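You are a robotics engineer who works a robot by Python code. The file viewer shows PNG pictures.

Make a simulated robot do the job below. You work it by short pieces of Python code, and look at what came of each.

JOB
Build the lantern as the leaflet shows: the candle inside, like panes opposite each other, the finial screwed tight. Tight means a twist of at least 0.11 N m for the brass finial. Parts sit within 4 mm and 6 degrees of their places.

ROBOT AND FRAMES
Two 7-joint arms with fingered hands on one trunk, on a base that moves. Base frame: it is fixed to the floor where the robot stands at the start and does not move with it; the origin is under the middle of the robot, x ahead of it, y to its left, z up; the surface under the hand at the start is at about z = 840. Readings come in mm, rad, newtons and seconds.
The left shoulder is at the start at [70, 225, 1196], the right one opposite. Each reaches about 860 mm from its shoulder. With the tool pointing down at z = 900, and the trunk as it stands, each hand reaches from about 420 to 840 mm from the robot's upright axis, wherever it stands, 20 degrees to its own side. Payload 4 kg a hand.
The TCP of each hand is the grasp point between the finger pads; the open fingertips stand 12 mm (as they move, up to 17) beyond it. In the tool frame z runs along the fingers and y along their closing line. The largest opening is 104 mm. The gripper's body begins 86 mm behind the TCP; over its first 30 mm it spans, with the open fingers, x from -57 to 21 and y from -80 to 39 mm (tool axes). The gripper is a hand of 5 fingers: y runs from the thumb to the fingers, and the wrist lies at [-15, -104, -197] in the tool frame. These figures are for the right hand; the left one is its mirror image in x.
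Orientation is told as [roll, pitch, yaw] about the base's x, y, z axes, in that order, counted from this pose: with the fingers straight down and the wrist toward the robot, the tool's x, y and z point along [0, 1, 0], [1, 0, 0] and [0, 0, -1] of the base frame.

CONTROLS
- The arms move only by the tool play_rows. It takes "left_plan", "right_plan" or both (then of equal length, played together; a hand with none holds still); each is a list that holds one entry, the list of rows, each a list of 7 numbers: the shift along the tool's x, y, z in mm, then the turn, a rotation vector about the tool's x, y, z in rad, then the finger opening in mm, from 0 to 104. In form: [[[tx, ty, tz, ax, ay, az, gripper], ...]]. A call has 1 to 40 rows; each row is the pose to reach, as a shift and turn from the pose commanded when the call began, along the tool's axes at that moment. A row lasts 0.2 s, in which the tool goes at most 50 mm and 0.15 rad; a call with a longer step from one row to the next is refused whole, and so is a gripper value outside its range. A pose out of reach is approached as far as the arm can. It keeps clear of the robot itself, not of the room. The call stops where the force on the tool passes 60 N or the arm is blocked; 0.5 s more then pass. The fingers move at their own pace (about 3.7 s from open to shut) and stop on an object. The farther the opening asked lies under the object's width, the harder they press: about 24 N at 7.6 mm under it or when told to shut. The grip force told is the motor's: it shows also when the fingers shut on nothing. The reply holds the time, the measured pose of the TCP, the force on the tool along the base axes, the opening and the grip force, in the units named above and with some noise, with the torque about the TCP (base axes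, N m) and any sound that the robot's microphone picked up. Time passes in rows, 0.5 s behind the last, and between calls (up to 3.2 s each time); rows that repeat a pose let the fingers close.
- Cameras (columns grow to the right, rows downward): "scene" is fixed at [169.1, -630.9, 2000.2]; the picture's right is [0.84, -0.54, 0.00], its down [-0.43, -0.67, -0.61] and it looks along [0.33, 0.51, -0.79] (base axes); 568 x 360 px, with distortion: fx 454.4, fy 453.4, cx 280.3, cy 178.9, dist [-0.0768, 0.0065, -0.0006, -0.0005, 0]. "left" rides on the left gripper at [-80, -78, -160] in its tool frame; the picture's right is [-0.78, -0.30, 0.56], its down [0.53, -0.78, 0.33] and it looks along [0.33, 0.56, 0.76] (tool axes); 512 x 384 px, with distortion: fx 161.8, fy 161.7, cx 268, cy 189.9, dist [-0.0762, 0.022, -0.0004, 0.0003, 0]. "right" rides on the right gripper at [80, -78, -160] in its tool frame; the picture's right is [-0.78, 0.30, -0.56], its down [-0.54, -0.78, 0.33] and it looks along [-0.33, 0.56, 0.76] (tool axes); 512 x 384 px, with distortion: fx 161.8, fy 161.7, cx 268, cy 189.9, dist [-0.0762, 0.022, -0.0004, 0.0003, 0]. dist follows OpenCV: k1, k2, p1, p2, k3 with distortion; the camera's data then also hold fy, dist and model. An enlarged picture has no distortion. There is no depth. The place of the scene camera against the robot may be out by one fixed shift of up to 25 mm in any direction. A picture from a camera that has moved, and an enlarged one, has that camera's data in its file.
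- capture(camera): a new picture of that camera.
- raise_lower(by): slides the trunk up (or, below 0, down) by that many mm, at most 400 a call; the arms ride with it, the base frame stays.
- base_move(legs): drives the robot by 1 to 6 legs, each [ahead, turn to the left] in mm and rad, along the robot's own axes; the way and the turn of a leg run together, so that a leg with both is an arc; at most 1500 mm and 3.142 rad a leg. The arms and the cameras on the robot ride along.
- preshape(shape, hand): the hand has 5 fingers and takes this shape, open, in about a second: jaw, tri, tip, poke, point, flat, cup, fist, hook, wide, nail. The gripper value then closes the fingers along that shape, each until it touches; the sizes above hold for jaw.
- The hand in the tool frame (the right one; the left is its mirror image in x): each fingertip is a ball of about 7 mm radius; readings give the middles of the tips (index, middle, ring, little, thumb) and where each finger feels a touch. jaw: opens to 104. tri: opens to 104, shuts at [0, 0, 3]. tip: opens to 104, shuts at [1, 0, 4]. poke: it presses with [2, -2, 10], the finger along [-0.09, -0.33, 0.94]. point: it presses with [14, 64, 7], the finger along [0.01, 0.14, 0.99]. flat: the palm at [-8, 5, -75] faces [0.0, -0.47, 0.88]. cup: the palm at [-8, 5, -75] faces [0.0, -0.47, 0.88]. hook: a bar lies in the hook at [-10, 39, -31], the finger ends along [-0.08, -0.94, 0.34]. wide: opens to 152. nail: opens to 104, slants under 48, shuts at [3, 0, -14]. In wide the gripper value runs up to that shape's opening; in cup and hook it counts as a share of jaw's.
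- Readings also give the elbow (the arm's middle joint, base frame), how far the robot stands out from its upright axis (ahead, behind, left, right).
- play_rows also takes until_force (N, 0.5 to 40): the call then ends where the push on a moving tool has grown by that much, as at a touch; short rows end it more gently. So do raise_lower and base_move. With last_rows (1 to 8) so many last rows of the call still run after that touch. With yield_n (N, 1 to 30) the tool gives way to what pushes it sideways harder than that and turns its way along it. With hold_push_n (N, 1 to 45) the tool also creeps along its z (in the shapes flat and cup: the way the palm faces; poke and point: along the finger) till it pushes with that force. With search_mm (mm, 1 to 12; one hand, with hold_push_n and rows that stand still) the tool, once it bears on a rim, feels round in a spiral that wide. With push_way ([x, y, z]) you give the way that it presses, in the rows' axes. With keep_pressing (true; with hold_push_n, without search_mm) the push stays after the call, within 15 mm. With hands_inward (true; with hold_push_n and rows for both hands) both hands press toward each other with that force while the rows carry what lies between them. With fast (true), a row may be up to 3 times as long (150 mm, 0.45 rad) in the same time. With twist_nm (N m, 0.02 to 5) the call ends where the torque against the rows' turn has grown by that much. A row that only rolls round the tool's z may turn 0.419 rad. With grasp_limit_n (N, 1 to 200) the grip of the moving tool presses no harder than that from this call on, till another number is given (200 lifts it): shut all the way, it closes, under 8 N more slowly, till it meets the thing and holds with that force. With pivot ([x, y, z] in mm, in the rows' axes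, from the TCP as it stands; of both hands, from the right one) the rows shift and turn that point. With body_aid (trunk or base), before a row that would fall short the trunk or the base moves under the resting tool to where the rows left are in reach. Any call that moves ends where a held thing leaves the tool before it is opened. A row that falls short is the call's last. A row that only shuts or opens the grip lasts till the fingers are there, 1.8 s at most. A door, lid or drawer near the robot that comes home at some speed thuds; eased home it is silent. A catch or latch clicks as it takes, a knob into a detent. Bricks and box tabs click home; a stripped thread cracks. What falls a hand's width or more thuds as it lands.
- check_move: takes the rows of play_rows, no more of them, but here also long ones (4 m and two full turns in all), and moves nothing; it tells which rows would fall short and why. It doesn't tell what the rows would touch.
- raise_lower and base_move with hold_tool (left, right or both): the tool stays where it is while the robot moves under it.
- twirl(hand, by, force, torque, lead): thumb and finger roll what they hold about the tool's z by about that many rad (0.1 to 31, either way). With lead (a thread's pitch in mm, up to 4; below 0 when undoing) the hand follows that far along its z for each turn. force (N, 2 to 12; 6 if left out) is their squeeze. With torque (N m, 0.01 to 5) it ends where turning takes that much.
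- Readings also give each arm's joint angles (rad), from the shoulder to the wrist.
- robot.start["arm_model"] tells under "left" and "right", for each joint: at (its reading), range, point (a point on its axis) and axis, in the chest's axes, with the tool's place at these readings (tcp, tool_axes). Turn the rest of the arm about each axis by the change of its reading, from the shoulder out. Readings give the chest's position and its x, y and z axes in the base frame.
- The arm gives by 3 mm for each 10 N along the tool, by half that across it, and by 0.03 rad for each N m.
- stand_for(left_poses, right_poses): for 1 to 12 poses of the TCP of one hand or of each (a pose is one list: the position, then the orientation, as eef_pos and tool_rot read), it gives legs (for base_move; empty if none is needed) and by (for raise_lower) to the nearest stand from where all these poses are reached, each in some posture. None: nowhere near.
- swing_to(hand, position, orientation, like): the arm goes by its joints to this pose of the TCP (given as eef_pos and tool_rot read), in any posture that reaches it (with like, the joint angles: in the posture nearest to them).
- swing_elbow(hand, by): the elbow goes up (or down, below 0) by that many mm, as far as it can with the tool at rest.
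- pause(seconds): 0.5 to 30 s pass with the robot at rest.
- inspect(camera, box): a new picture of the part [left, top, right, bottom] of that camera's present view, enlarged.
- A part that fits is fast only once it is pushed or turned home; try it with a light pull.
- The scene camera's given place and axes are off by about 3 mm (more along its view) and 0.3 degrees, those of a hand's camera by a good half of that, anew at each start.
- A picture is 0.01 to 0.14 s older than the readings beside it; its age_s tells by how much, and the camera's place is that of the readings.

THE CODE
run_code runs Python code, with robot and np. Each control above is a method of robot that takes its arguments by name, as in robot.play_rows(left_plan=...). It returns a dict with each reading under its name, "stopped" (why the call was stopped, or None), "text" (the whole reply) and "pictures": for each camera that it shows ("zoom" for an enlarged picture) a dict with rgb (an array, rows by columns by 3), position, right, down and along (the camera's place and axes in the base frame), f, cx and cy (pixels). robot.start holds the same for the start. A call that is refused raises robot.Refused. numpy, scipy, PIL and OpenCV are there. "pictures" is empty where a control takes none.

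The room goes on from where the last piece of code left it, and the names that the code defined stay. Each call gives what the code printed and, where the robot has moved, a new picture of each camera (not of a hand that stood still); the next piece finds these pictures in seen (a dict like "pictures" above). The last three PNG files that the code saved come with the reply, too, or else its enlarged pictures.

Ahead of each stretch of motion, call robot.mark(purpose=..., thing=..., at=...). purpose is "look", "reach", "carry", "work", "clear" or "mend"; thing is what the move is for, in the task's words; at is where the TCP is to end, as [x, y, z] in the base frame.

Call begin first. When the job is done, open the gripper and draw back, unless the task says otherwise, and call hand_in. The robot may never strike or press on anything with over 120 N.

Request:
begin()

```text
The code runs in /workdir/runs/start0.
clock: 0.0
left_eef_pos: [527.1, 288.1, 1126.9]
left_tool_rot: [-0.001, 0.0, -0.002]
left_contact_force: [-1.1, -0.3, -0.3]
left_torque: [-0.01, 0.01, 0.0]
left_finger_gap: 103.9
left_grip_force: 0.1
left_shape: jaw
left_fingertips: [[-5.0, 57.3, 2.9], [11.6, 58.6, 4.0], [28.0, 60.4, -0.1], [42.8, 57.1, -19.0], [0.0, -59.8, 2.1]]
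left_joint angles: [1.065, 0.836, -0.431, 1.984, 0.981, -1.901, 0.627]
left_elbow: [276.2, 463.3, 1099.2]
right_eef_pos: [537.0, -207.6, 1076.4]
right_tool_rot: [0.0, 0.001, 0.0]
right_contact_force: [-0.3, -0.5, 0.8]
right_torque: [-0.02, 0.0, -0.02]
right_finger_gap: 103.9
right_grip_force: 0.1
right_shape: jaw
right_fingertips: [[5.5, 57.9, 3.1], [-11.1, 58.8, 3.6], [-28.0, 60.1, 0.0], [-43.5, 56.8, -19.7], [-0.4, -59.3, 1.9]]
right_joint angles: [1.475, 0.929, -1.192, 2.037, 1.087, -1.548, 1.03]
right_elbow: [283.4, -477.6, 1184.6]
trunk travel left (down, up): [-691.0, 249.0]
robot x, y, heading: [-0.4, 3.0, -0.004]
stands out: [613.0, 270.0, 546.0, 551.0]
chest position: [0.6, -0.1, 1195.8]
chest axes: [[1.0, 0.0, -0.0002], [0.0, 1.0, 0.0], [0.0002, 0.0, 1.0]]
at 0 s; pictures: scene, right, left
```

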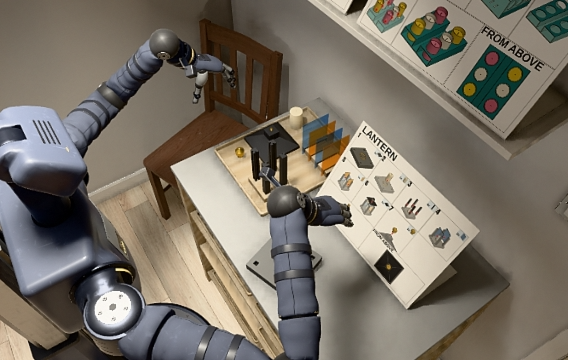

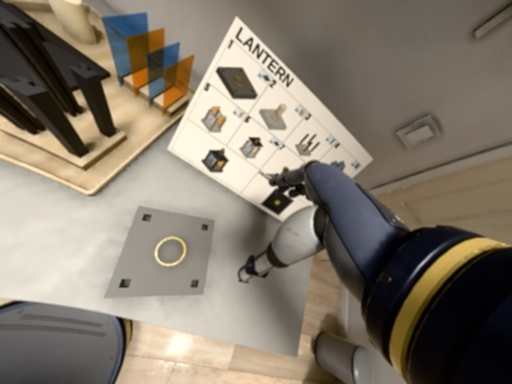

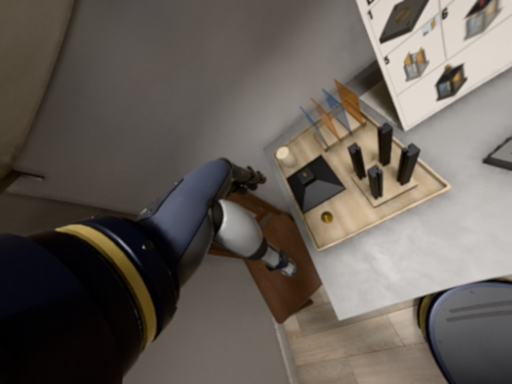

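```python
from PIL import Image
import cv2
print(robot.start.keys())
for k,v in robot.start['pictures'].items(): print(k,{a:b for a,b in v.items() if a!='rgb'})
z=robot.inspect(camera='scene',box=[320,110,490,310])
print({a:b for a,b in z['pictures']['zoom'].items() if a!='rgb'}, z['pictures']['zoom']['rgb'].shape)
z=robot.inspect(camera='scene',box=[205,95,365,225])
z=robot.inspect(camera='right',box=[160,10,380,230])
```

```text
dict_keys(['stopped', 'text', 'clock', 'left_eef_pos', 'left_tool_rot', 'left_contact_force', 'left_torque', 'left_finger_gap', 'left_grip_force', 'left_shape', 'left_fingertips', 'left_joint angles', 'left_elbow', 'right_eef_pos', 'right_tool_rot', 'right_contact_force', 'right_torque', 'right_finger_gap', 'right_grip_force', 'right_shape', 'right_fingertips', 'right_joint angles', 'right_elbow', 'trunk travel left (down, up)', 'robot x, y, heading', 'stands out', 'chest position', 'chest axes', 'pictures', 'arm_model'])
scene {'position': array([ 169.1, -630.9, 2000.2]), 'right': array([ 0.8388, -0.5444,  0.    ]), 'down': array([-0.4319, -0.6655, -0.6087]), 'along': array([ 0.3314,  0.5106, -0.7934]), 'f': 454.4, 'cx': 280.3, 'cy': 178.9, 'fy': 453.4, 'dist': array([-0.0768,  0.0065, -0.0006, -0.0005,  0.    ]), 'model': 'radial', 'age_s': 0.032}
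right {'position': array([ 459. , -126.7, 1236.4]), 'right': array([ 0.2959, -0.777 ,  0.5557]), 'down': array([-0.7773, -0.5339, -0.3327]), 'along': array([ 0.5552, -0.3336, -0.7619]), 'f': 161.8, 'cx': 268.0, 'cy': 189.9, 'fy': 161.7, 'dist': array([-0.0762,  0.022 , -0.0004,  0.0003,  0.    ]), 'model': 'radial', 'age_s': 0.04}
left {'position': array([ 450.2,  208.9, 1286.3]), 'right': array([-0.2956, -0.7764, -0.5566]), 'down': array([-0.7774,  0.5341, -0.3323]), 'along': array([ 0.5552,  0.3346, -0.7614]), 'f': 161.8, 'cx': 268.0, 'cy': 189.9, 'fy': 161.7, 'dist': array([-0.0762,  0.022 , -0.0004,  0.0003,  0.    ]), 'model': 'radial', 'age_s': 0.021}
{'position': array([ 169.1, -630.9, 2000.2]), 'right': array([ 0.8388, -0.5444,  0.    ]), 'down': array([-0.4319, -0.6655, -0.6087]), 'along': array([ 0.3314,  0.5106, -0.7934]), 'f': 792.0, 'cx': 61.9, 'cy': 122.4, 'age_s': 0.032} (357, 568, 3)
at 0 s; pictures: 002_zoom.png, 003_zoom.png, 004_zoom.png
```

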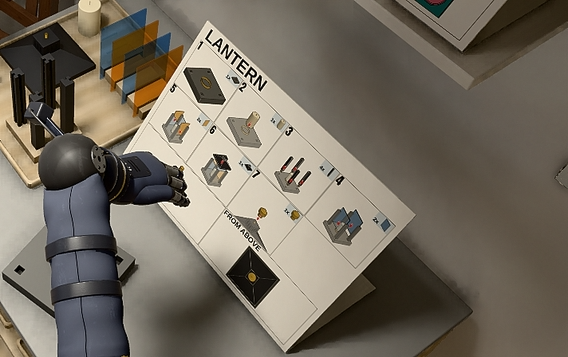

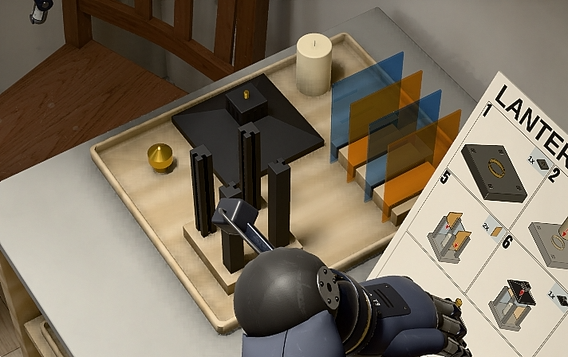

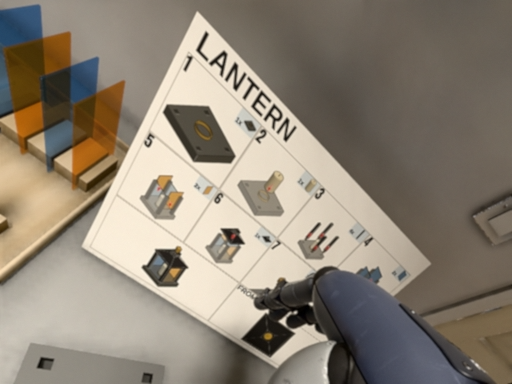

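```python
def zoom(cam,box,name=None,sc=2):
    z=robot.inspect(camera=cam,box=box)['pictures']['zoom']
    if name:
        im=Image.fromarray(z['rgb']); im=im.resize((im.width*sc,im.height*sc),Image.LANCZOS); im.save(name)
    return z
z1=zoom('scene',[335,140,410,195],'a.png')
z2=zoom('scene',[390,190,470,255],'b.png')
z3=zoom('scene',[330,165,410,240],'c.png')
```

```text
at 0 s; pictures: a.png, b.png, c.png
```

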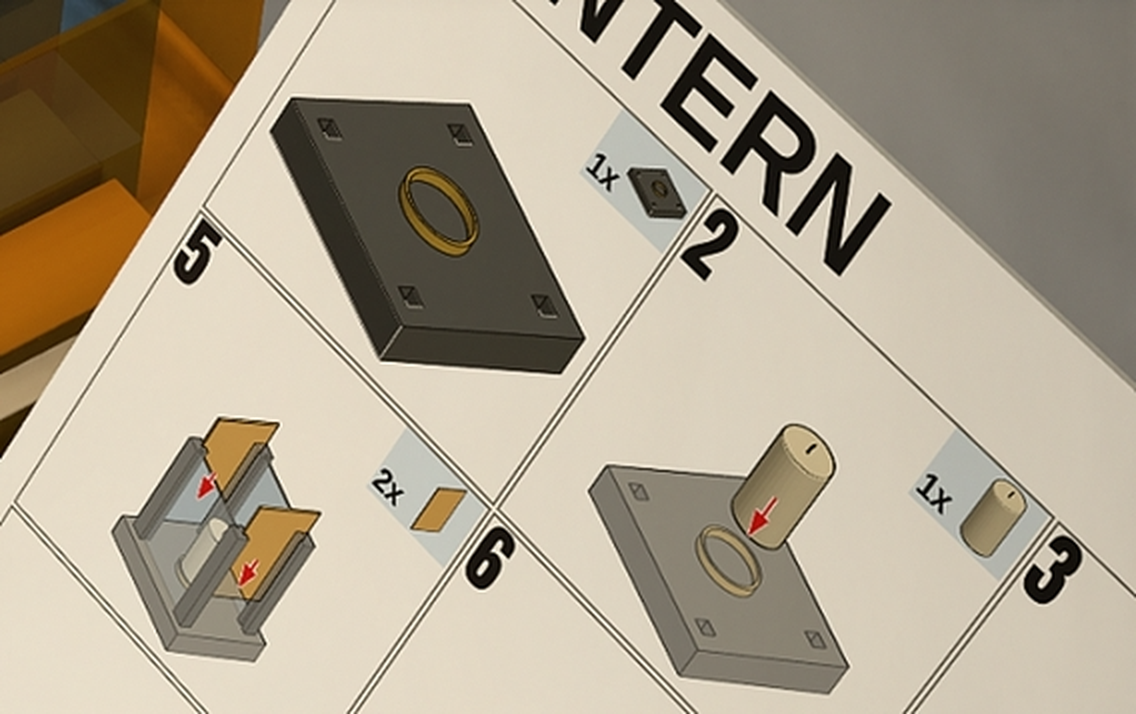

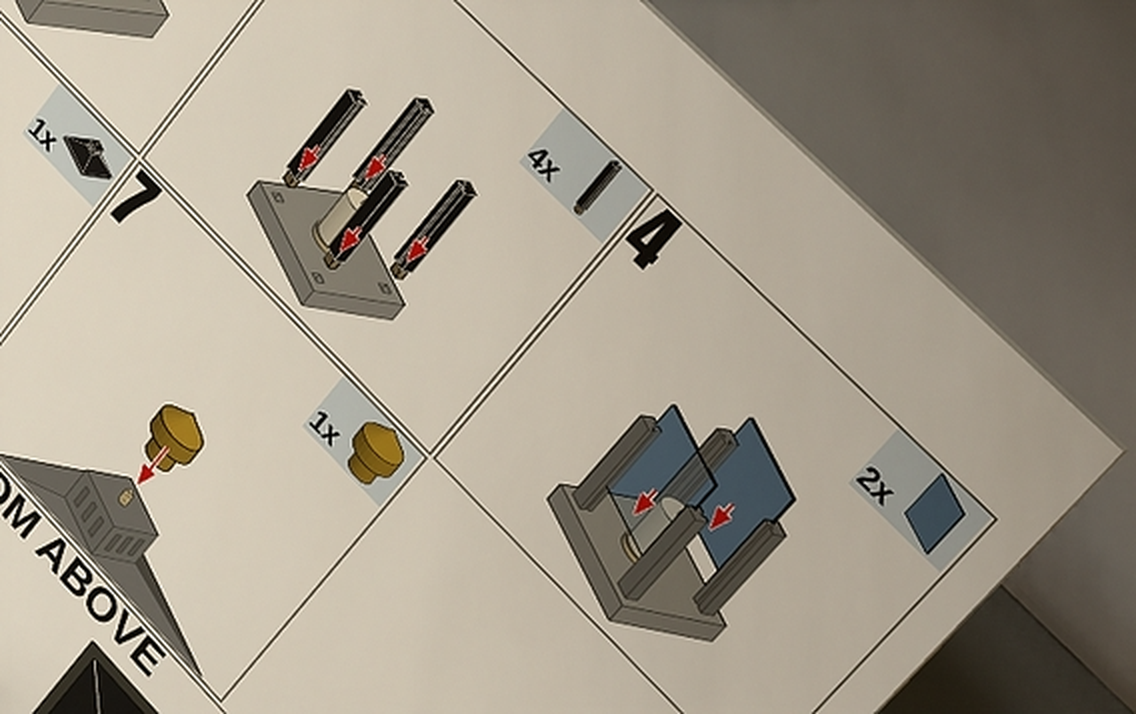

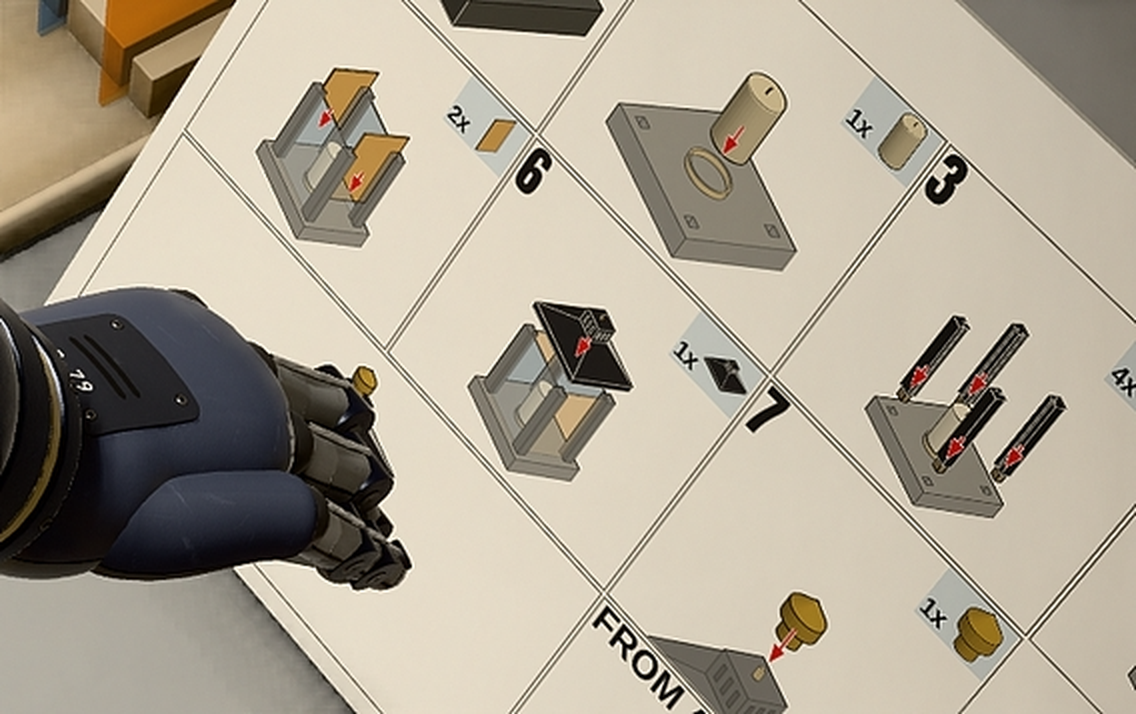

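```python
zb=zoom('right',[95,195,225,305],'a.png')
zp=zoom('scene',[240,135,300,200],'b.png')
zl=zoom('left',[335,115,435,210],'c.png')
```

```text
at 0 s; pictures: a.png, b.png, c.png
```

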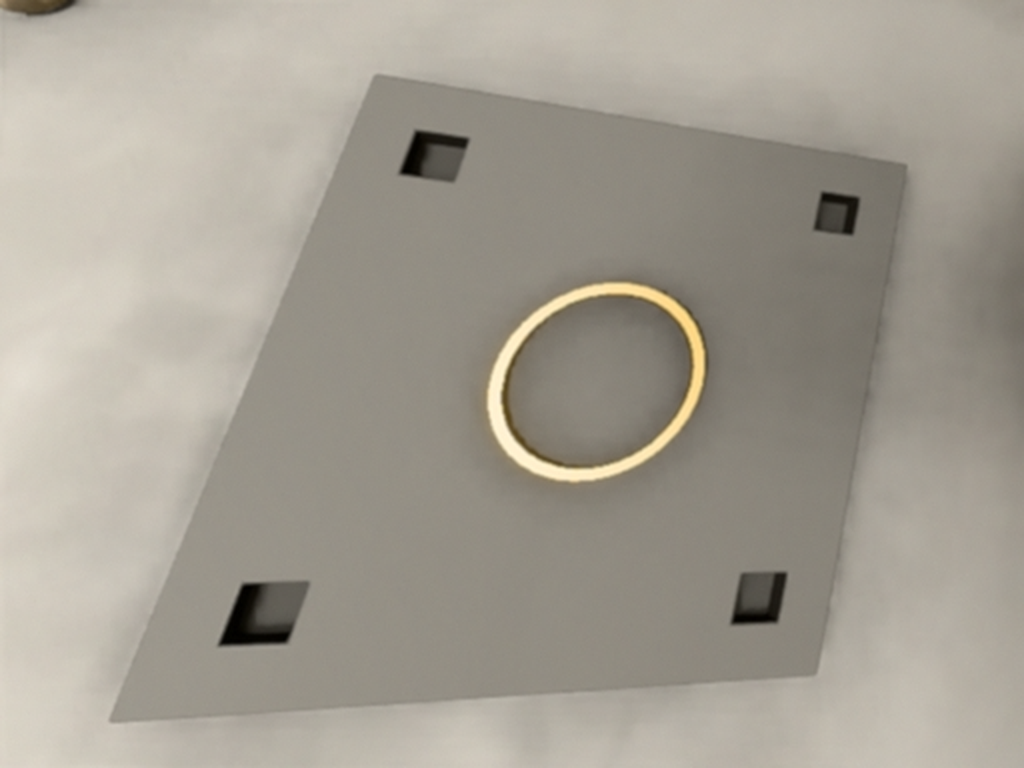

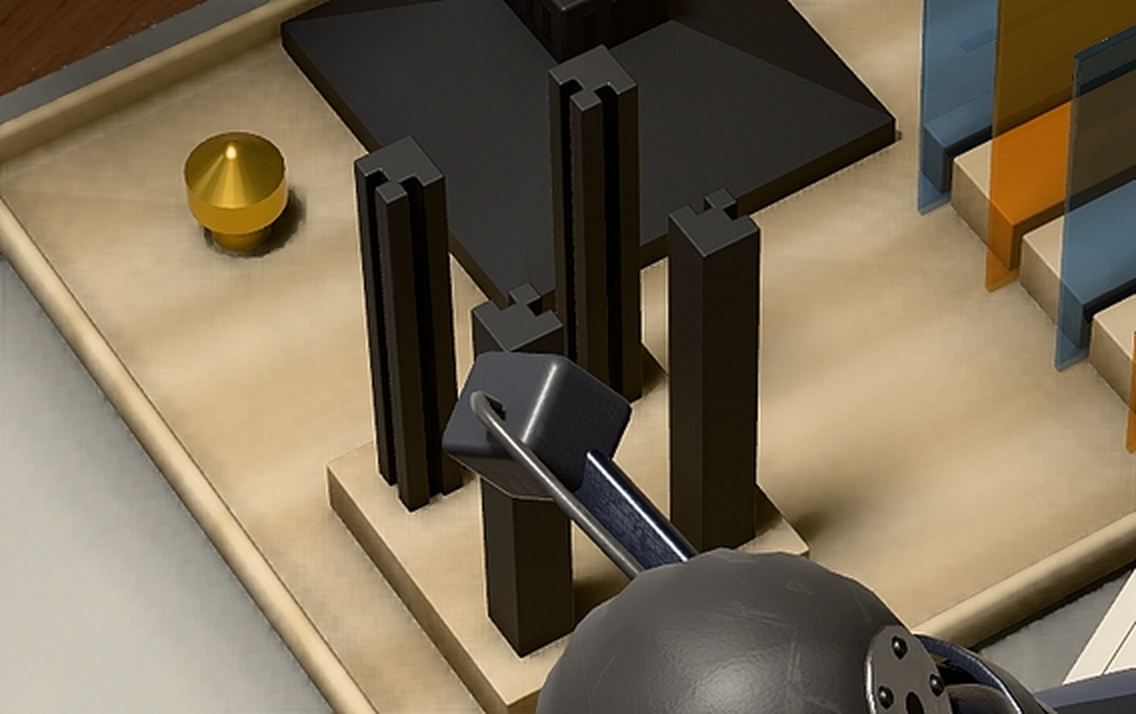

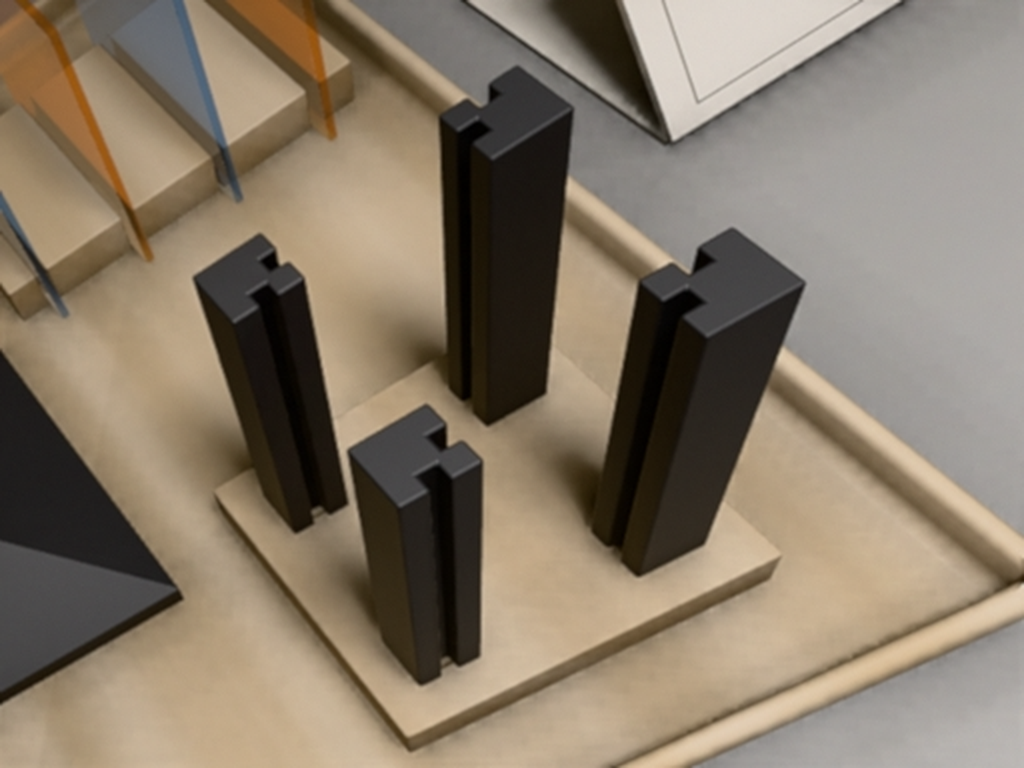

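```python
zl2=zoom('left',[270,135,360,230],'a.png')
zl3=zoom('left',[290,70,380,160],'b.png')
zs2=zoom('scene',[280,100,355,180],'c.png')
```

```text
at 0 s; pictures: a.png, b.png, c.png
```

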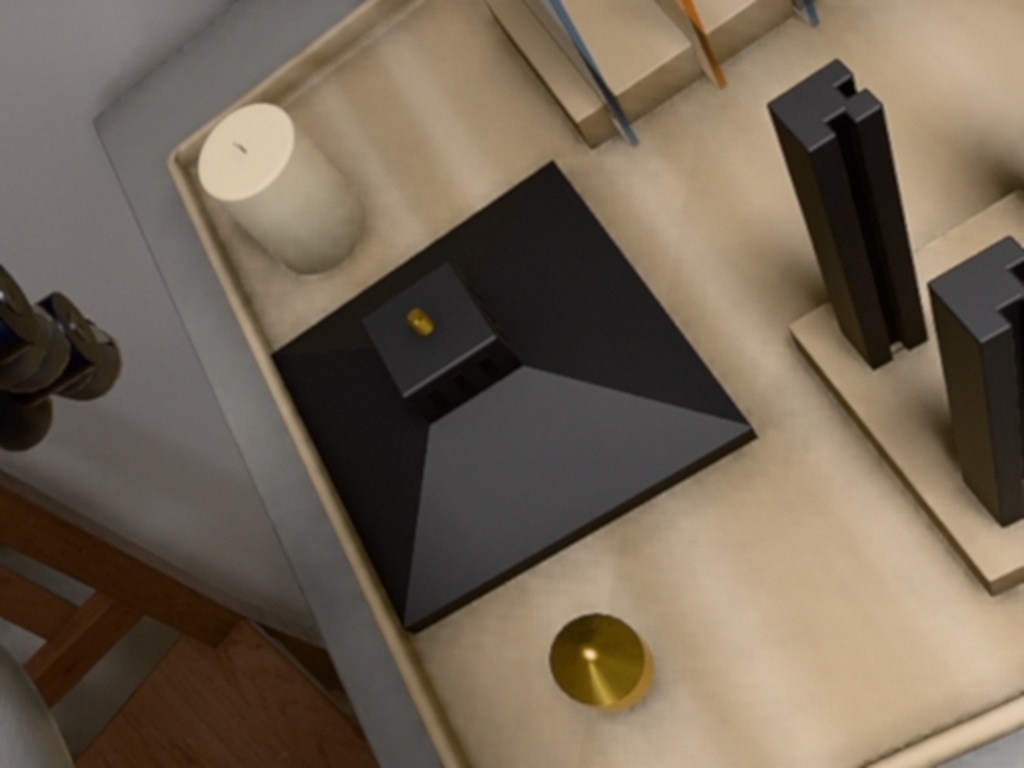

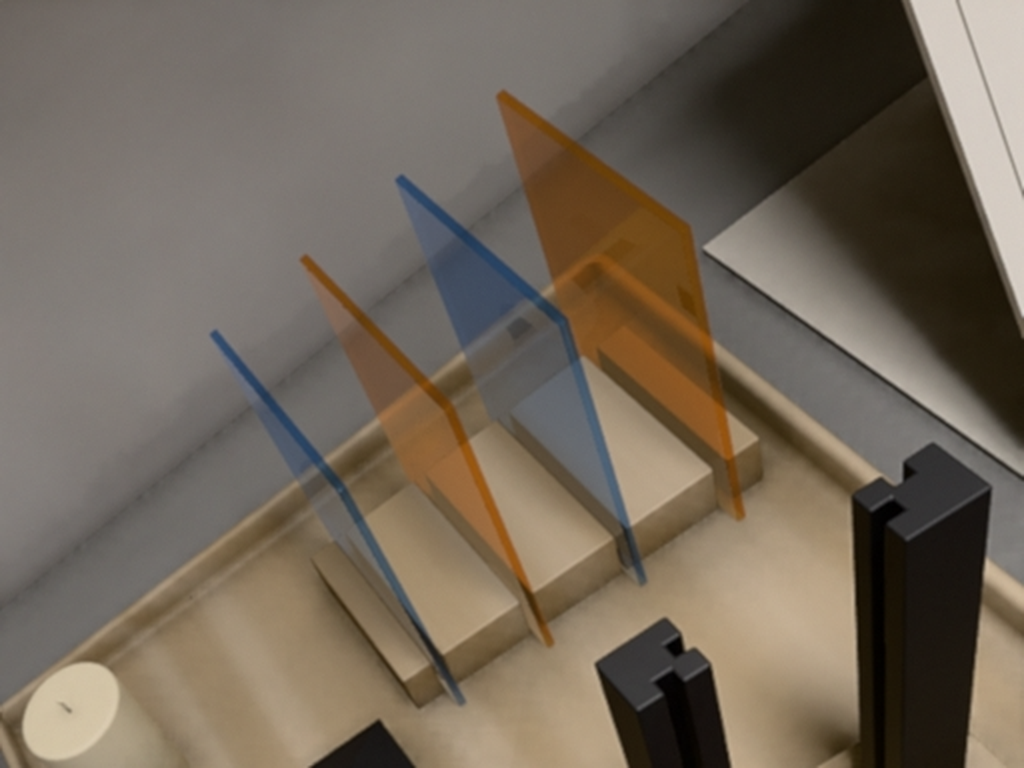

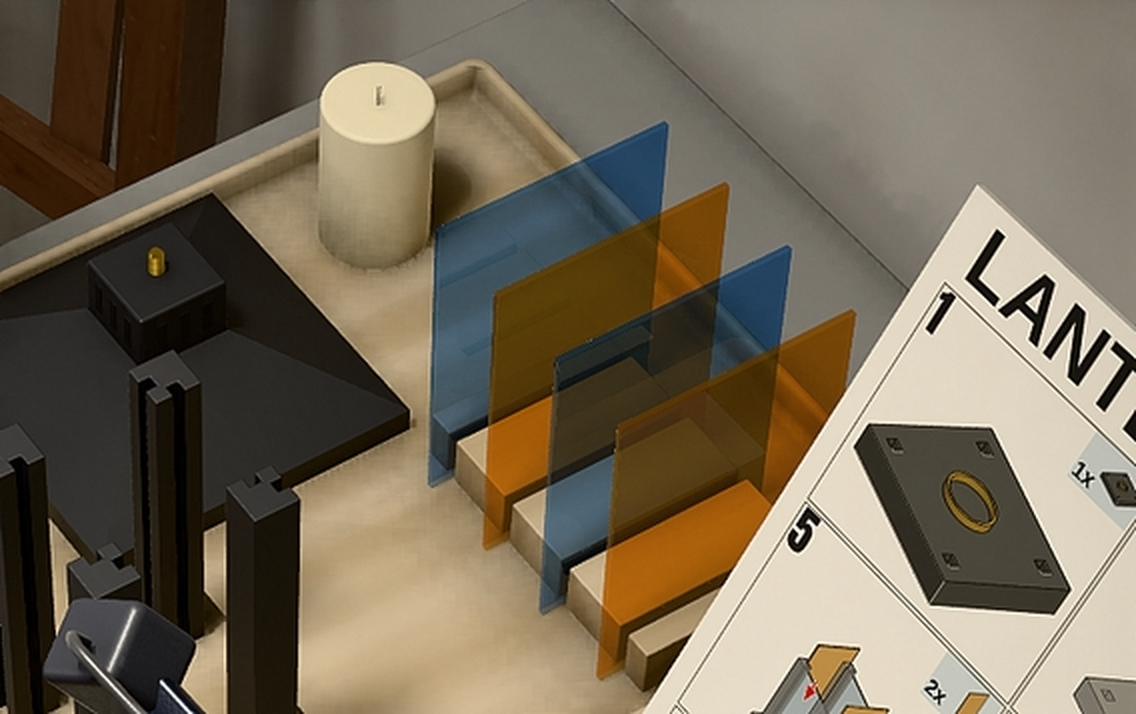

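```python
zr2=zoom('right',[85,0,205,125],'a.png')
zr3=zoom('right',[0,0,140,190],'b.png')
zs3=zoom('scene',[225,100,310,165],'c.png')
```

```text
at 0 s; pictures: a.png, b.png, c.png
```

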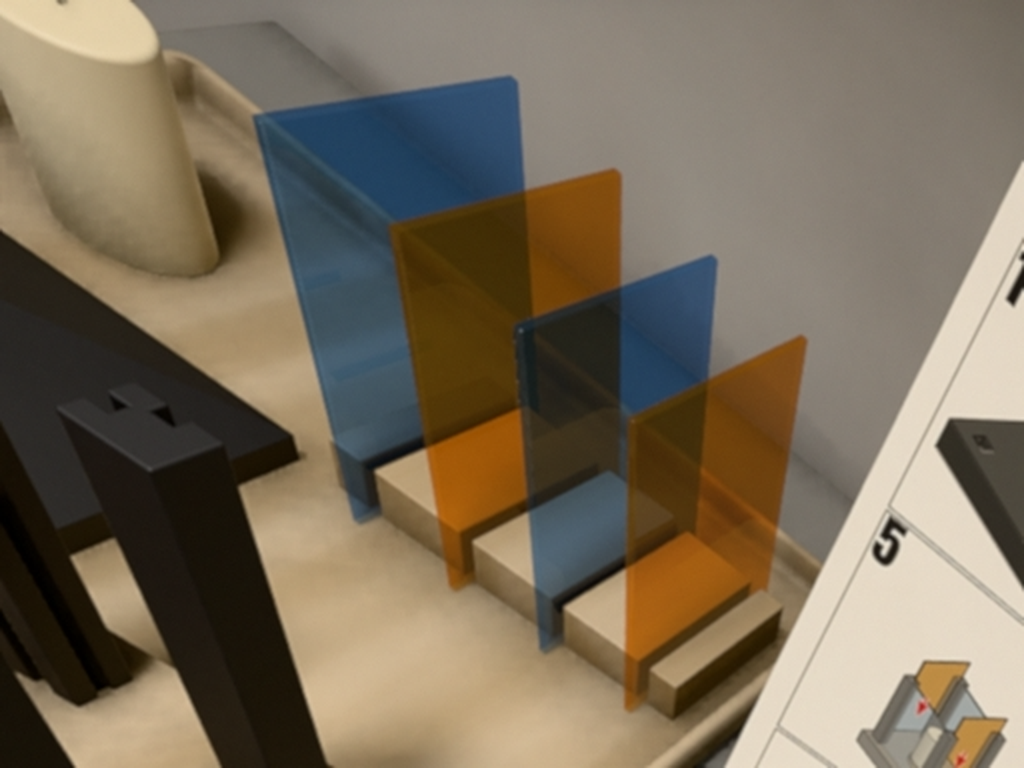

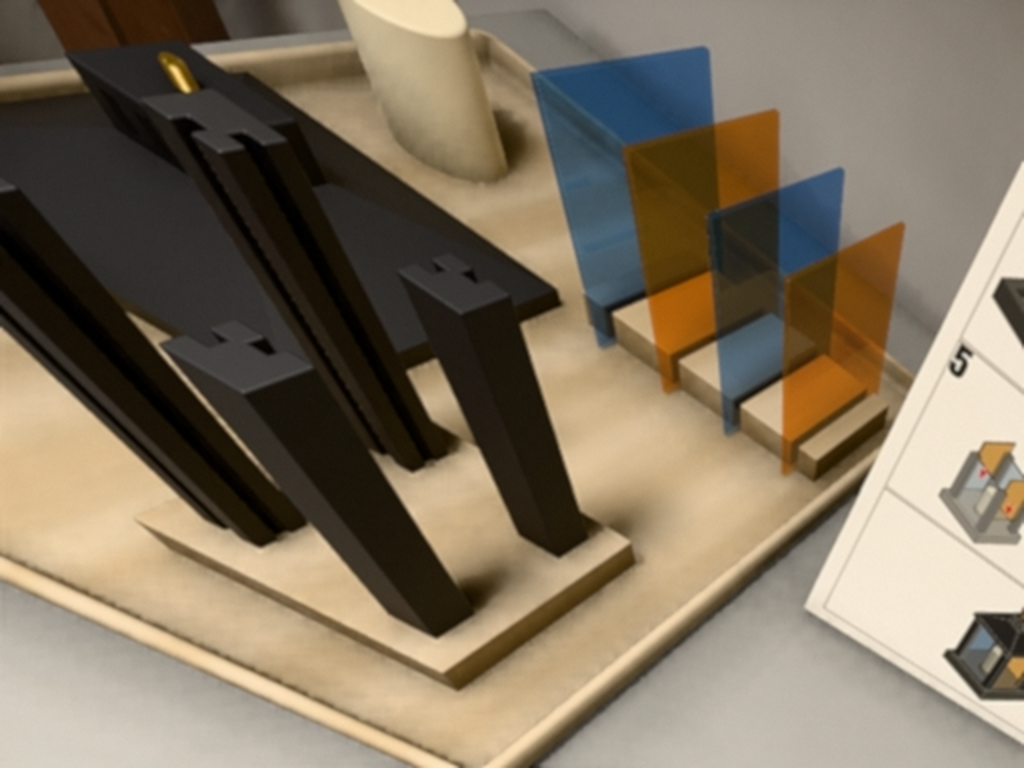

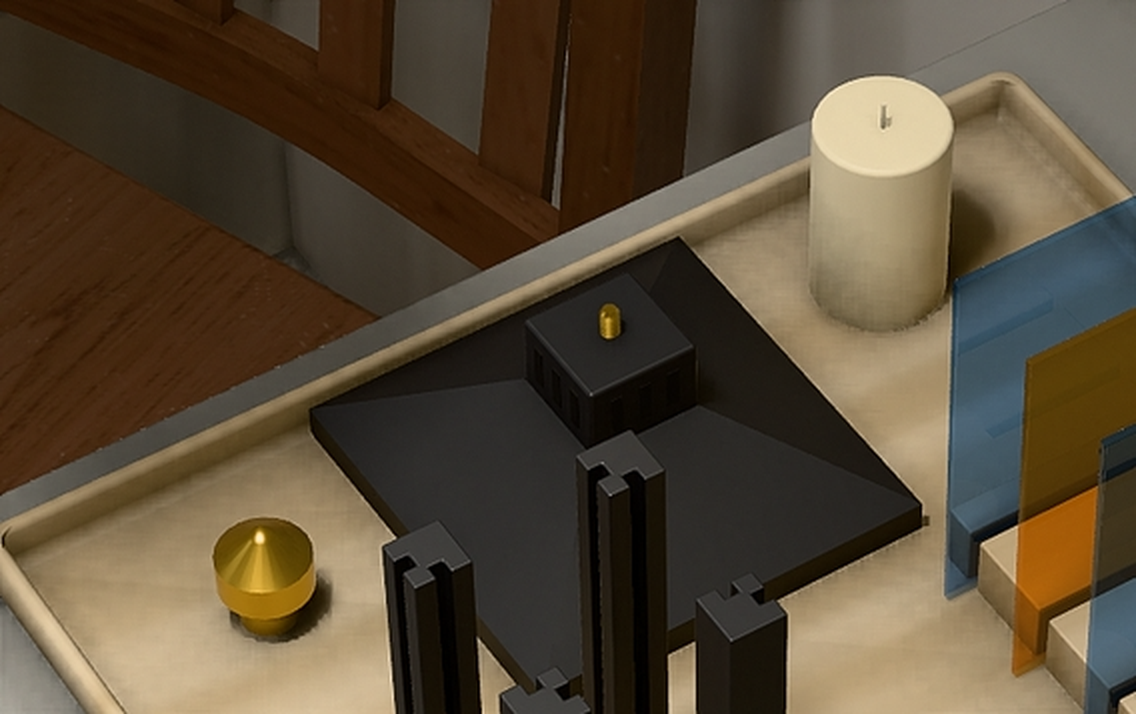

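```python
np.set_printoptions(precision=1,suppress=True,linewidth=160)
from scipy.spatial.transform import Rotation as Rot
from scipy.optimize import least_squares
def ray(z,uv,sc=2):
    u=(uv[0]+.5)/sc-.5; v=(uv[1]+.5)/sc-.5
    x=(u-z['cx'])/z['f']; y=(v-z['cy'])/z.get('fy',z['f'])
    if 'dist' in z:
        p=cv2.undistortPointsIter(np.array([[[x,y]]],float),np.eye(3),np.array(z['dist'],float),None,None,(3,50,1e-9))[0,0]; x,y=p
    d=z['along']+x*z['right']+y*z['down']
    return np.array(z['position'],float),d/np.linalg.norm(d)
def onz(z,uv,h,sc=2):
    o,d=ray(z,uv,sc); return o+d*(h-o[2])/d[2]
def tri(*rays):
    A=np.zeros((3,3));b=np.zeros(3)
    for o,d in rays:
        M=np.eye(3)-np.outer(d,d);A+=M;b+=M@o
    p=np.linalg.solve(A,b)
    return p,np.array([np.linalg.norm(np.cross(p-o,d)) for o,d in rays])
def proj(z,P,sc=2):
    q=np.array(P,float)-z['position']; w=q@z['along']; x=q@z['right']/w; y=q@z['down']/w
    if 'dist' in z:
        k1,k2,p1,p2,k3=z['dist']; r2=x*x+y*y; k=1+k1*r2+k2*r2*r2
        x,y=x*k+2*p1*x*y+p2*(r2+2*x*x),y*k+p1*(r2+2*y*y)+2*p2*x*y
    return np.stack([(z['cx']+z['f']*x+.5)*sc-.5,(z['cy']+z.get('fy',z['f'])*y+.5)*sc-.5],-1)
obs={
'B++':[(zl,(350,450)),(zp,(411,135))],'B+-':[(zl,(427,404)),(zp,(443,176))],'B--':[(zl,(482,458)),(zp,(388,202))],'B-+':[(zl,(402,505)),(zp,(355,163))],
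'A++':[(zl,(195,277)),(zp,(603,43)),(zr3,(208,89))],'A+-':[(zl,(260,234)),(zp,(637,83)),(zr3,(287,140))],'A--':[(zl,(303,277)),(zp,(583,110)),(zr3,(221,152))],'A-+':[(zl,(236,322)),(zp,(549,71)),(zr3,(142,99))],
'C++':[(zl,(441,115)),(zp,(723,188)),(zr3,(449,254))],'C+-':[(zl,(519,66)),(zp,(759,227)),(zr3,(512,295))],'C--':[(zl,(573,108)),(zp,(704,256)),(zr3,(462,313))],'C-+':[(zl,(492,158)),(zp,(668,215)),(zr3,(398,270))],
'D++':[(zl,(638,281)),(zp,(527,283)),(zr3,(235,322))],'D+-':[(zl,(733,227)),(zp,(563,324)),(zr3,(312,368))],'D--':[(zl,(804,284)),(zr3,(244,393))],'D-+':[(zl,(708,336)),(zp,(472,312)),(zr3,(162,344))],
'p1n':[(zl3,(343,490)),(zs2,(437,228)),(zr2,(258,118))],'p1f':[(zl3,(214,333)),(zs2,(666,123)),(zr2,(514,77))],
'p2n':[(zl3,(450,405)),(zs2,(496,294)),(zr2,(394,226))],'p2f':[(zl3,(304,258)),(zs2,(728,183)),(zr2,(617,170))],
'p3n':[(zl3,(565,320)),(zs2,(556,358)),(zr2,(520,327))],'p3f':[(zl3,(400,178)),(zs2,(789,246)),(zr2,(714,256))],
'p4n':[(zl3,(688,226)),(zs2,(617,428)),(zr2,(632,417))],'p4f':[(zl3,(502,93)),(zs2,(854,311)),(zr2,(804,337))],
'p1nb':[(zl3,(462,703)),(zs2,(430,486)),(zr2,(357,521))],'p2nb':[(zl3,(550,645)),(zs2,(485,549)),(zr2,(453,589))],
'p3nb':[(zl3,(643,584)),(zs2,(541,613)),(zr2,(543,651))],'p4nb':[(zl3,(741,519)),(zs2,(599,678)),(zr2,(628,711))],
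'wick':[(zl2,(245,153)),(zs2,(379,103)),(zs3,(884,126))],
'stud':[(zl2,(415,316)),(zs3,(610,308)),(zr3,(165,56))],
'fin':[(zl2,(590,654)),(zs3,(260,535))],
'R--':[(zl2,(754,430)),(zp,(527,300))],'R-+':[(zl2,(405,625)),(zs3,(310,409))],'R++':[(zl2,(272,354)),(zs3,(679,236))],'R+-':[(zl2,(553,160)),(zs3,(921,503)),(zr3,(556,288))],
'H--':[(zl2,(496,337)),(zs3,(592,394))],'H-+':[(zl2,(405,397)),(zs3,(526,322))],'H++':[(zl2,(362,320)),(zs3,(628,274))],'H+-':[(zl2,(448,262)),(zs3,(695,346))],
}
P={}
for k,v in obs.items():
    p,e=tri(*[ray(z,uv) for z,uv in v]); P[k]=p
    s=''
    h=[(z,uv) for z,uv in v if z['position'][2]<1500]
    if len(h)==2: s=tri(*[ray(z,uv) for z,uv in h])
    print(k,p,e,s)
```

```text
B++ [583.3 149.2 999. ] [6.7 6.7] 
B+- [583.2 132.2 999.1] [6.4 6.4] 
B-- [ 566.  132. 1000.] [6.3 6.3] 
B-+ [565.8 148.8 999.6] [6.3 6.3] 
A++ [639.5 150.1 999.2] [ 3.3 10.9  8.2] (array([ 632.1,  149.9, 1000.8]), array([2.2, 2.2]))
A+- [640.2 133.2 998.4] [ 3.5 10.3  7.4] (array([633.3, 133.1, 999.8]), array([1.8, 1.8]))
A-- [622.8 132.9 998.9] [ 3.1 10.2  7.6] (array([ 616.4,  133.1, 1000. ]), array([2.1, 2.1]))
A-+ [622.4 149.7 999.3] [ 3.3 10.3  7.4] (array([ 615.9,  149.8, 1000.4]), array([1.8, 1.8]))
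C++ [639.7  89.9 998.2] [ 3.2 10.   7.6] (array([632.8,  90.2, 999.7]), array([2.1, 2.1]))
C+- [640.   72.7 998.1] [ 3.8 10.2  7. ] (array([633.3,  72.9, 999.1]), array([1.5, 1.5]))
C-- [622.6  72.8 998.2] [ 3.3 10.1  7.3] (array([616.3,  73.3, 999.1]), array([1.9, 1.9]))
C-+ [622.5  89.9 998.5] [3.  9.8 7.3] (array([616.3,  90.3, 999.6]), array([2., 2.]))
D++ [578.5  90.  999.3] [ 2.2 10.1  7.9] (array([573.1,  90.8, 999.3]), array([2.7, 2.7]))
D+- [578.4  72.7 999.7] [ 2.6 10.5  8. ] (array([572.8,  73.6, 999.5]), array([2.6, 2.6]))
D-- [556.   73.8 999.2] [2.3 2.3] (array([556. ,  73.8, 999.2]), array([2.3, 2.3]))
D-+ [561.4  89.5 999.8] [2.7 9.9 7.3] (array([556.3,  90.6, 999.6]), array([2.2, 2.2]))
p1n [761.2 166.2 974. ] [4.9 9.7 7.2] (array([750.6, 164.2, 977.8]), array([1.2, 1.2]))
p1f [862.8 166.1 972. ] [5.4 8.4 6.9] (array([848.7, 163.5, 977.5]), array([0.7, 0.7]))
p2n [760.8 129.2 974.5] [4.3 9.  7.1] (array([750.7, 128. , 978.3]), array([1.5, 1.5]))
p2f [863.  129.7 971.7] [5.7 8.7 7. ] (array([848.7, 127.7, 977. ]), array([0.8, 0.8]))
p3n [760.8  92.9 974.2] [4.7 9.1 6.5] (array([751.2,  92.1, 977.4]), array([1.2, 1.2]))
p3f [862.3  92.8 972. ] [5.6 8.4 6.5] (array([848.8,  91.7, 976.8]), array([0.8, 0.8]))
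p4n [759.9  56.4 974.5] [4.4 8.5 6.5] (array([750.5,  56.4, 978. ]), array([1.3, 1.3]))
p4f [862.2  55.9 971.8] [5.7 8.5 6.4] (array([848.8,  55.5, 976.5]), array([0.9, 0.9]))
p1nb [760.7 161.9 840.3] [3.5 9.9 7.9] (array([751.3, 160.7, 845.2]), array([2.2, 2.2]))
p2nb [760.7 125.6 839.5] [3.5 9.9 7.8] (array([751.5, 124.8, 844.1]), array([2.3, 2.3]))
p3nb [760.4  89.2 839.4] [3.8 9.9 7.5] (array([751.4,  88.9, 843.8]), array([2., 2.]))
p4nb [760.3  52.6 839.1] [ 3.9 10.1  7.5] (array([751.6,  52.6, 842.9]), array([2.1, 2.1]))
wick [828.8 287.3 903.7] [8. 4. 4.] 
stud [698.7 257.  919.3] [ 3.5 11.1  8.5] (array([689.8, 254.8, 922.9]), array([2.2, 2.2]))
fin [584.3 265.3 882.9] [6.8 6.8] 
R-- [636.3 187.  854.2] [9.5 9.5] 
R-+ [633.7 322.5 856.3] [6.4 6.4] 
R++ [775.8 327.7 847.2] [6.7 6.7] 
R+- [769.5 190.2 851.1] [ 4.1 10.5  8. ] (array([759.3, 188.3, 856.3]), array([1.9, 1.9]))
H-- [686.8 238.7 905.6] [6.9 6.9] 
H-+ [686.6 275.5 904.6] [6.6 6.6] 
H++ [724.5 276.4 903.2] [6.3 6.3] 
H+- [724.7 239.7 903.4] [6.7 6.7]
at 0 s; pictures: none, as the robot has not moved
```

```python
zs4=zoom('scene',[240,225,330,300],'a.png')
zl4=zoom('left',[450,115,512,190],'b.png')
zs5=zoom('scene',[180,45,250,110],'c.png')
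def camid(z):
    if z['position'][2]>1900: return 'scene'
    return z.get('cam') or ('left' if z['position'][1]>0 else 'right')
def corr(z,par):
    z=dict(z); R=np.stack([z['right'],z['down'],z['along']],1)
    R2=R@Rot.from_rotvec(par[3:]).as_matrix()
    z['position']=z['position']+R@par[:3]; z['right'],z['down'],z['along']=R2.T
    return z
names=['scene','left','right']
del obs['R--']
def res(x):
    r=[]
    par=dict(zip(names,x.reshape(3,6)))
    for k,v in obs.items():
        zs=[corr(z,par[camid(z)]) for z,uv in v]
        p,e=tri(*[ray(z,uv) for z,(_,uv) in zip(zs,v)])
        for z,(_,uv) in zip(zs,v): r+=list((proj(z,p)-uv)/1.5)
    for n in names:
        r+=list(par[n][:3]/(15 if n=='scene' else 1.5))+list(par[n][3:]/np.radians(.25 if n=='scene' else .15))
    return np.array(r)
s=least_squares(res,np.zeros(18),loss='soft_l1',x_scale=[1,1,1,.002,.002,.002]*3)
PAR=dict(zip(names,s.x.reshape(3,6)))
for n in names: print(n,PAR[n][:3],np.degrees(PAR[n][3:]).round(2).tolist())
print(corr(zp,PAR['scene'])['position']-zp['position'], np.std(s.fun))
for k,v in obs.items():
    p,e=tri(*[ray(corr(z,PAR[camid(z)]),uv) for z,uv in v]); P[k]=p; print(k,p,e)
```

```text
scene [-8.1  6.1  4.6] [-0.1, -0.19, 0.07]
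left [ 0.1  1.2 -3.4] [-0.02, 0.05, 0.04]
right [ 0.1 -1.5  2.9] [0.03, 0.12, 0.07]
[-7.9  2.8 -7.4] 0.5247954614900696
B++ [574.2 148.4 998.6] [0.3 0.3]
B+- [574.  131.4 998.8] [0. 0.]
B-- [557.2 131.3 999.2] [0.1 0.1]
B-+ [557.  148.1 998.6] [0. 0.]
A++ [633.9 148.1 999. ] [0.1 0.6 0.7]
A+- [634.5 131.1 998.6] [0.2 0.2 0.1]
A-- [617.5 131.1 998.6] [0.1 0.  0.1]
A-+ [617.2 147.9 998.7] [0.2 0.1 0.2]
C++ [633.6  87.8 998.9] [0.3 0.2 0.3]
C+- [633.7  70.6 999. ] [0.4 0.4 0.3]
C-- [616.7  70.8 998.8] [0.1 0.  0.1]
C-+ [616.8  87.9 998.8] [0.2 0.4 0.2]
D++ [573.6  88.5 998.5] [0.4 0.2 0.3]
D+- [573.3  71.2 999.2] [0.1 0.3 0.4]
D-- [556.4  71.5 998.8] [0.2 0.2]
D-+ [556.7  88.2 998.6] [0.1 0.4 0.5]
p1n [752.4 162.8 976.6] [0.3 0.6 0.4]
p1f [850.9 161.9 976.2] [0.2 0.1 0.3]
p2n [751.8 126.  977.4] [0.4 0.3 0.2]
p2f [850.9 125.9 975.9] [0.3 0.3 0.2]
p3n [751.5  90.1 977.4] [0.1 0.5 0.5]
p3f [850.   89.6 976.4] [0.2 0.2 0. ]
p4n [750.4  53.9 977.9] [0.4 0.6 0.2]
p4f [849.8  53.3 976.3] [0.2 0.3 0.3]
p1nb [752.7 159.1 843.4] [0.4 0.5 0.1]
p2nb [752.5 123.  842.9] [0.4 0.4 0. ]
p3nb [752.   86.8 843.2] [0.1 0.4 0.2]
p4nb [751.6  50.6 843.2] [0.1 0.2 0.2]
wick [810.4 281.5 910.3] [0.2 0.1 0.1]
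stud [692.9 254.7 919.4] [0.  0.5 0.5]
fin [576.1 265.6 879.6] [0.3 0.3]
R-+ [624.5 321.8 855.3] [0.3 0.3]
R++ [760.7 322.6 854.6] [0.1 0.1]
R+- [761.4 187.  854.1] [0.1 0.1 0.1]
H-- [675.3 236.6 908.6] [0.2 0.2]
H-+ [674.8 272.8 908.1] [0. 0.]
H++ [711.2 272.9 908.4] [0.3 0.3]
H+- [711.9 237.  907.8] [0.1 0.1]
at 0 s; pictures: a.png, b.png, c.png
```

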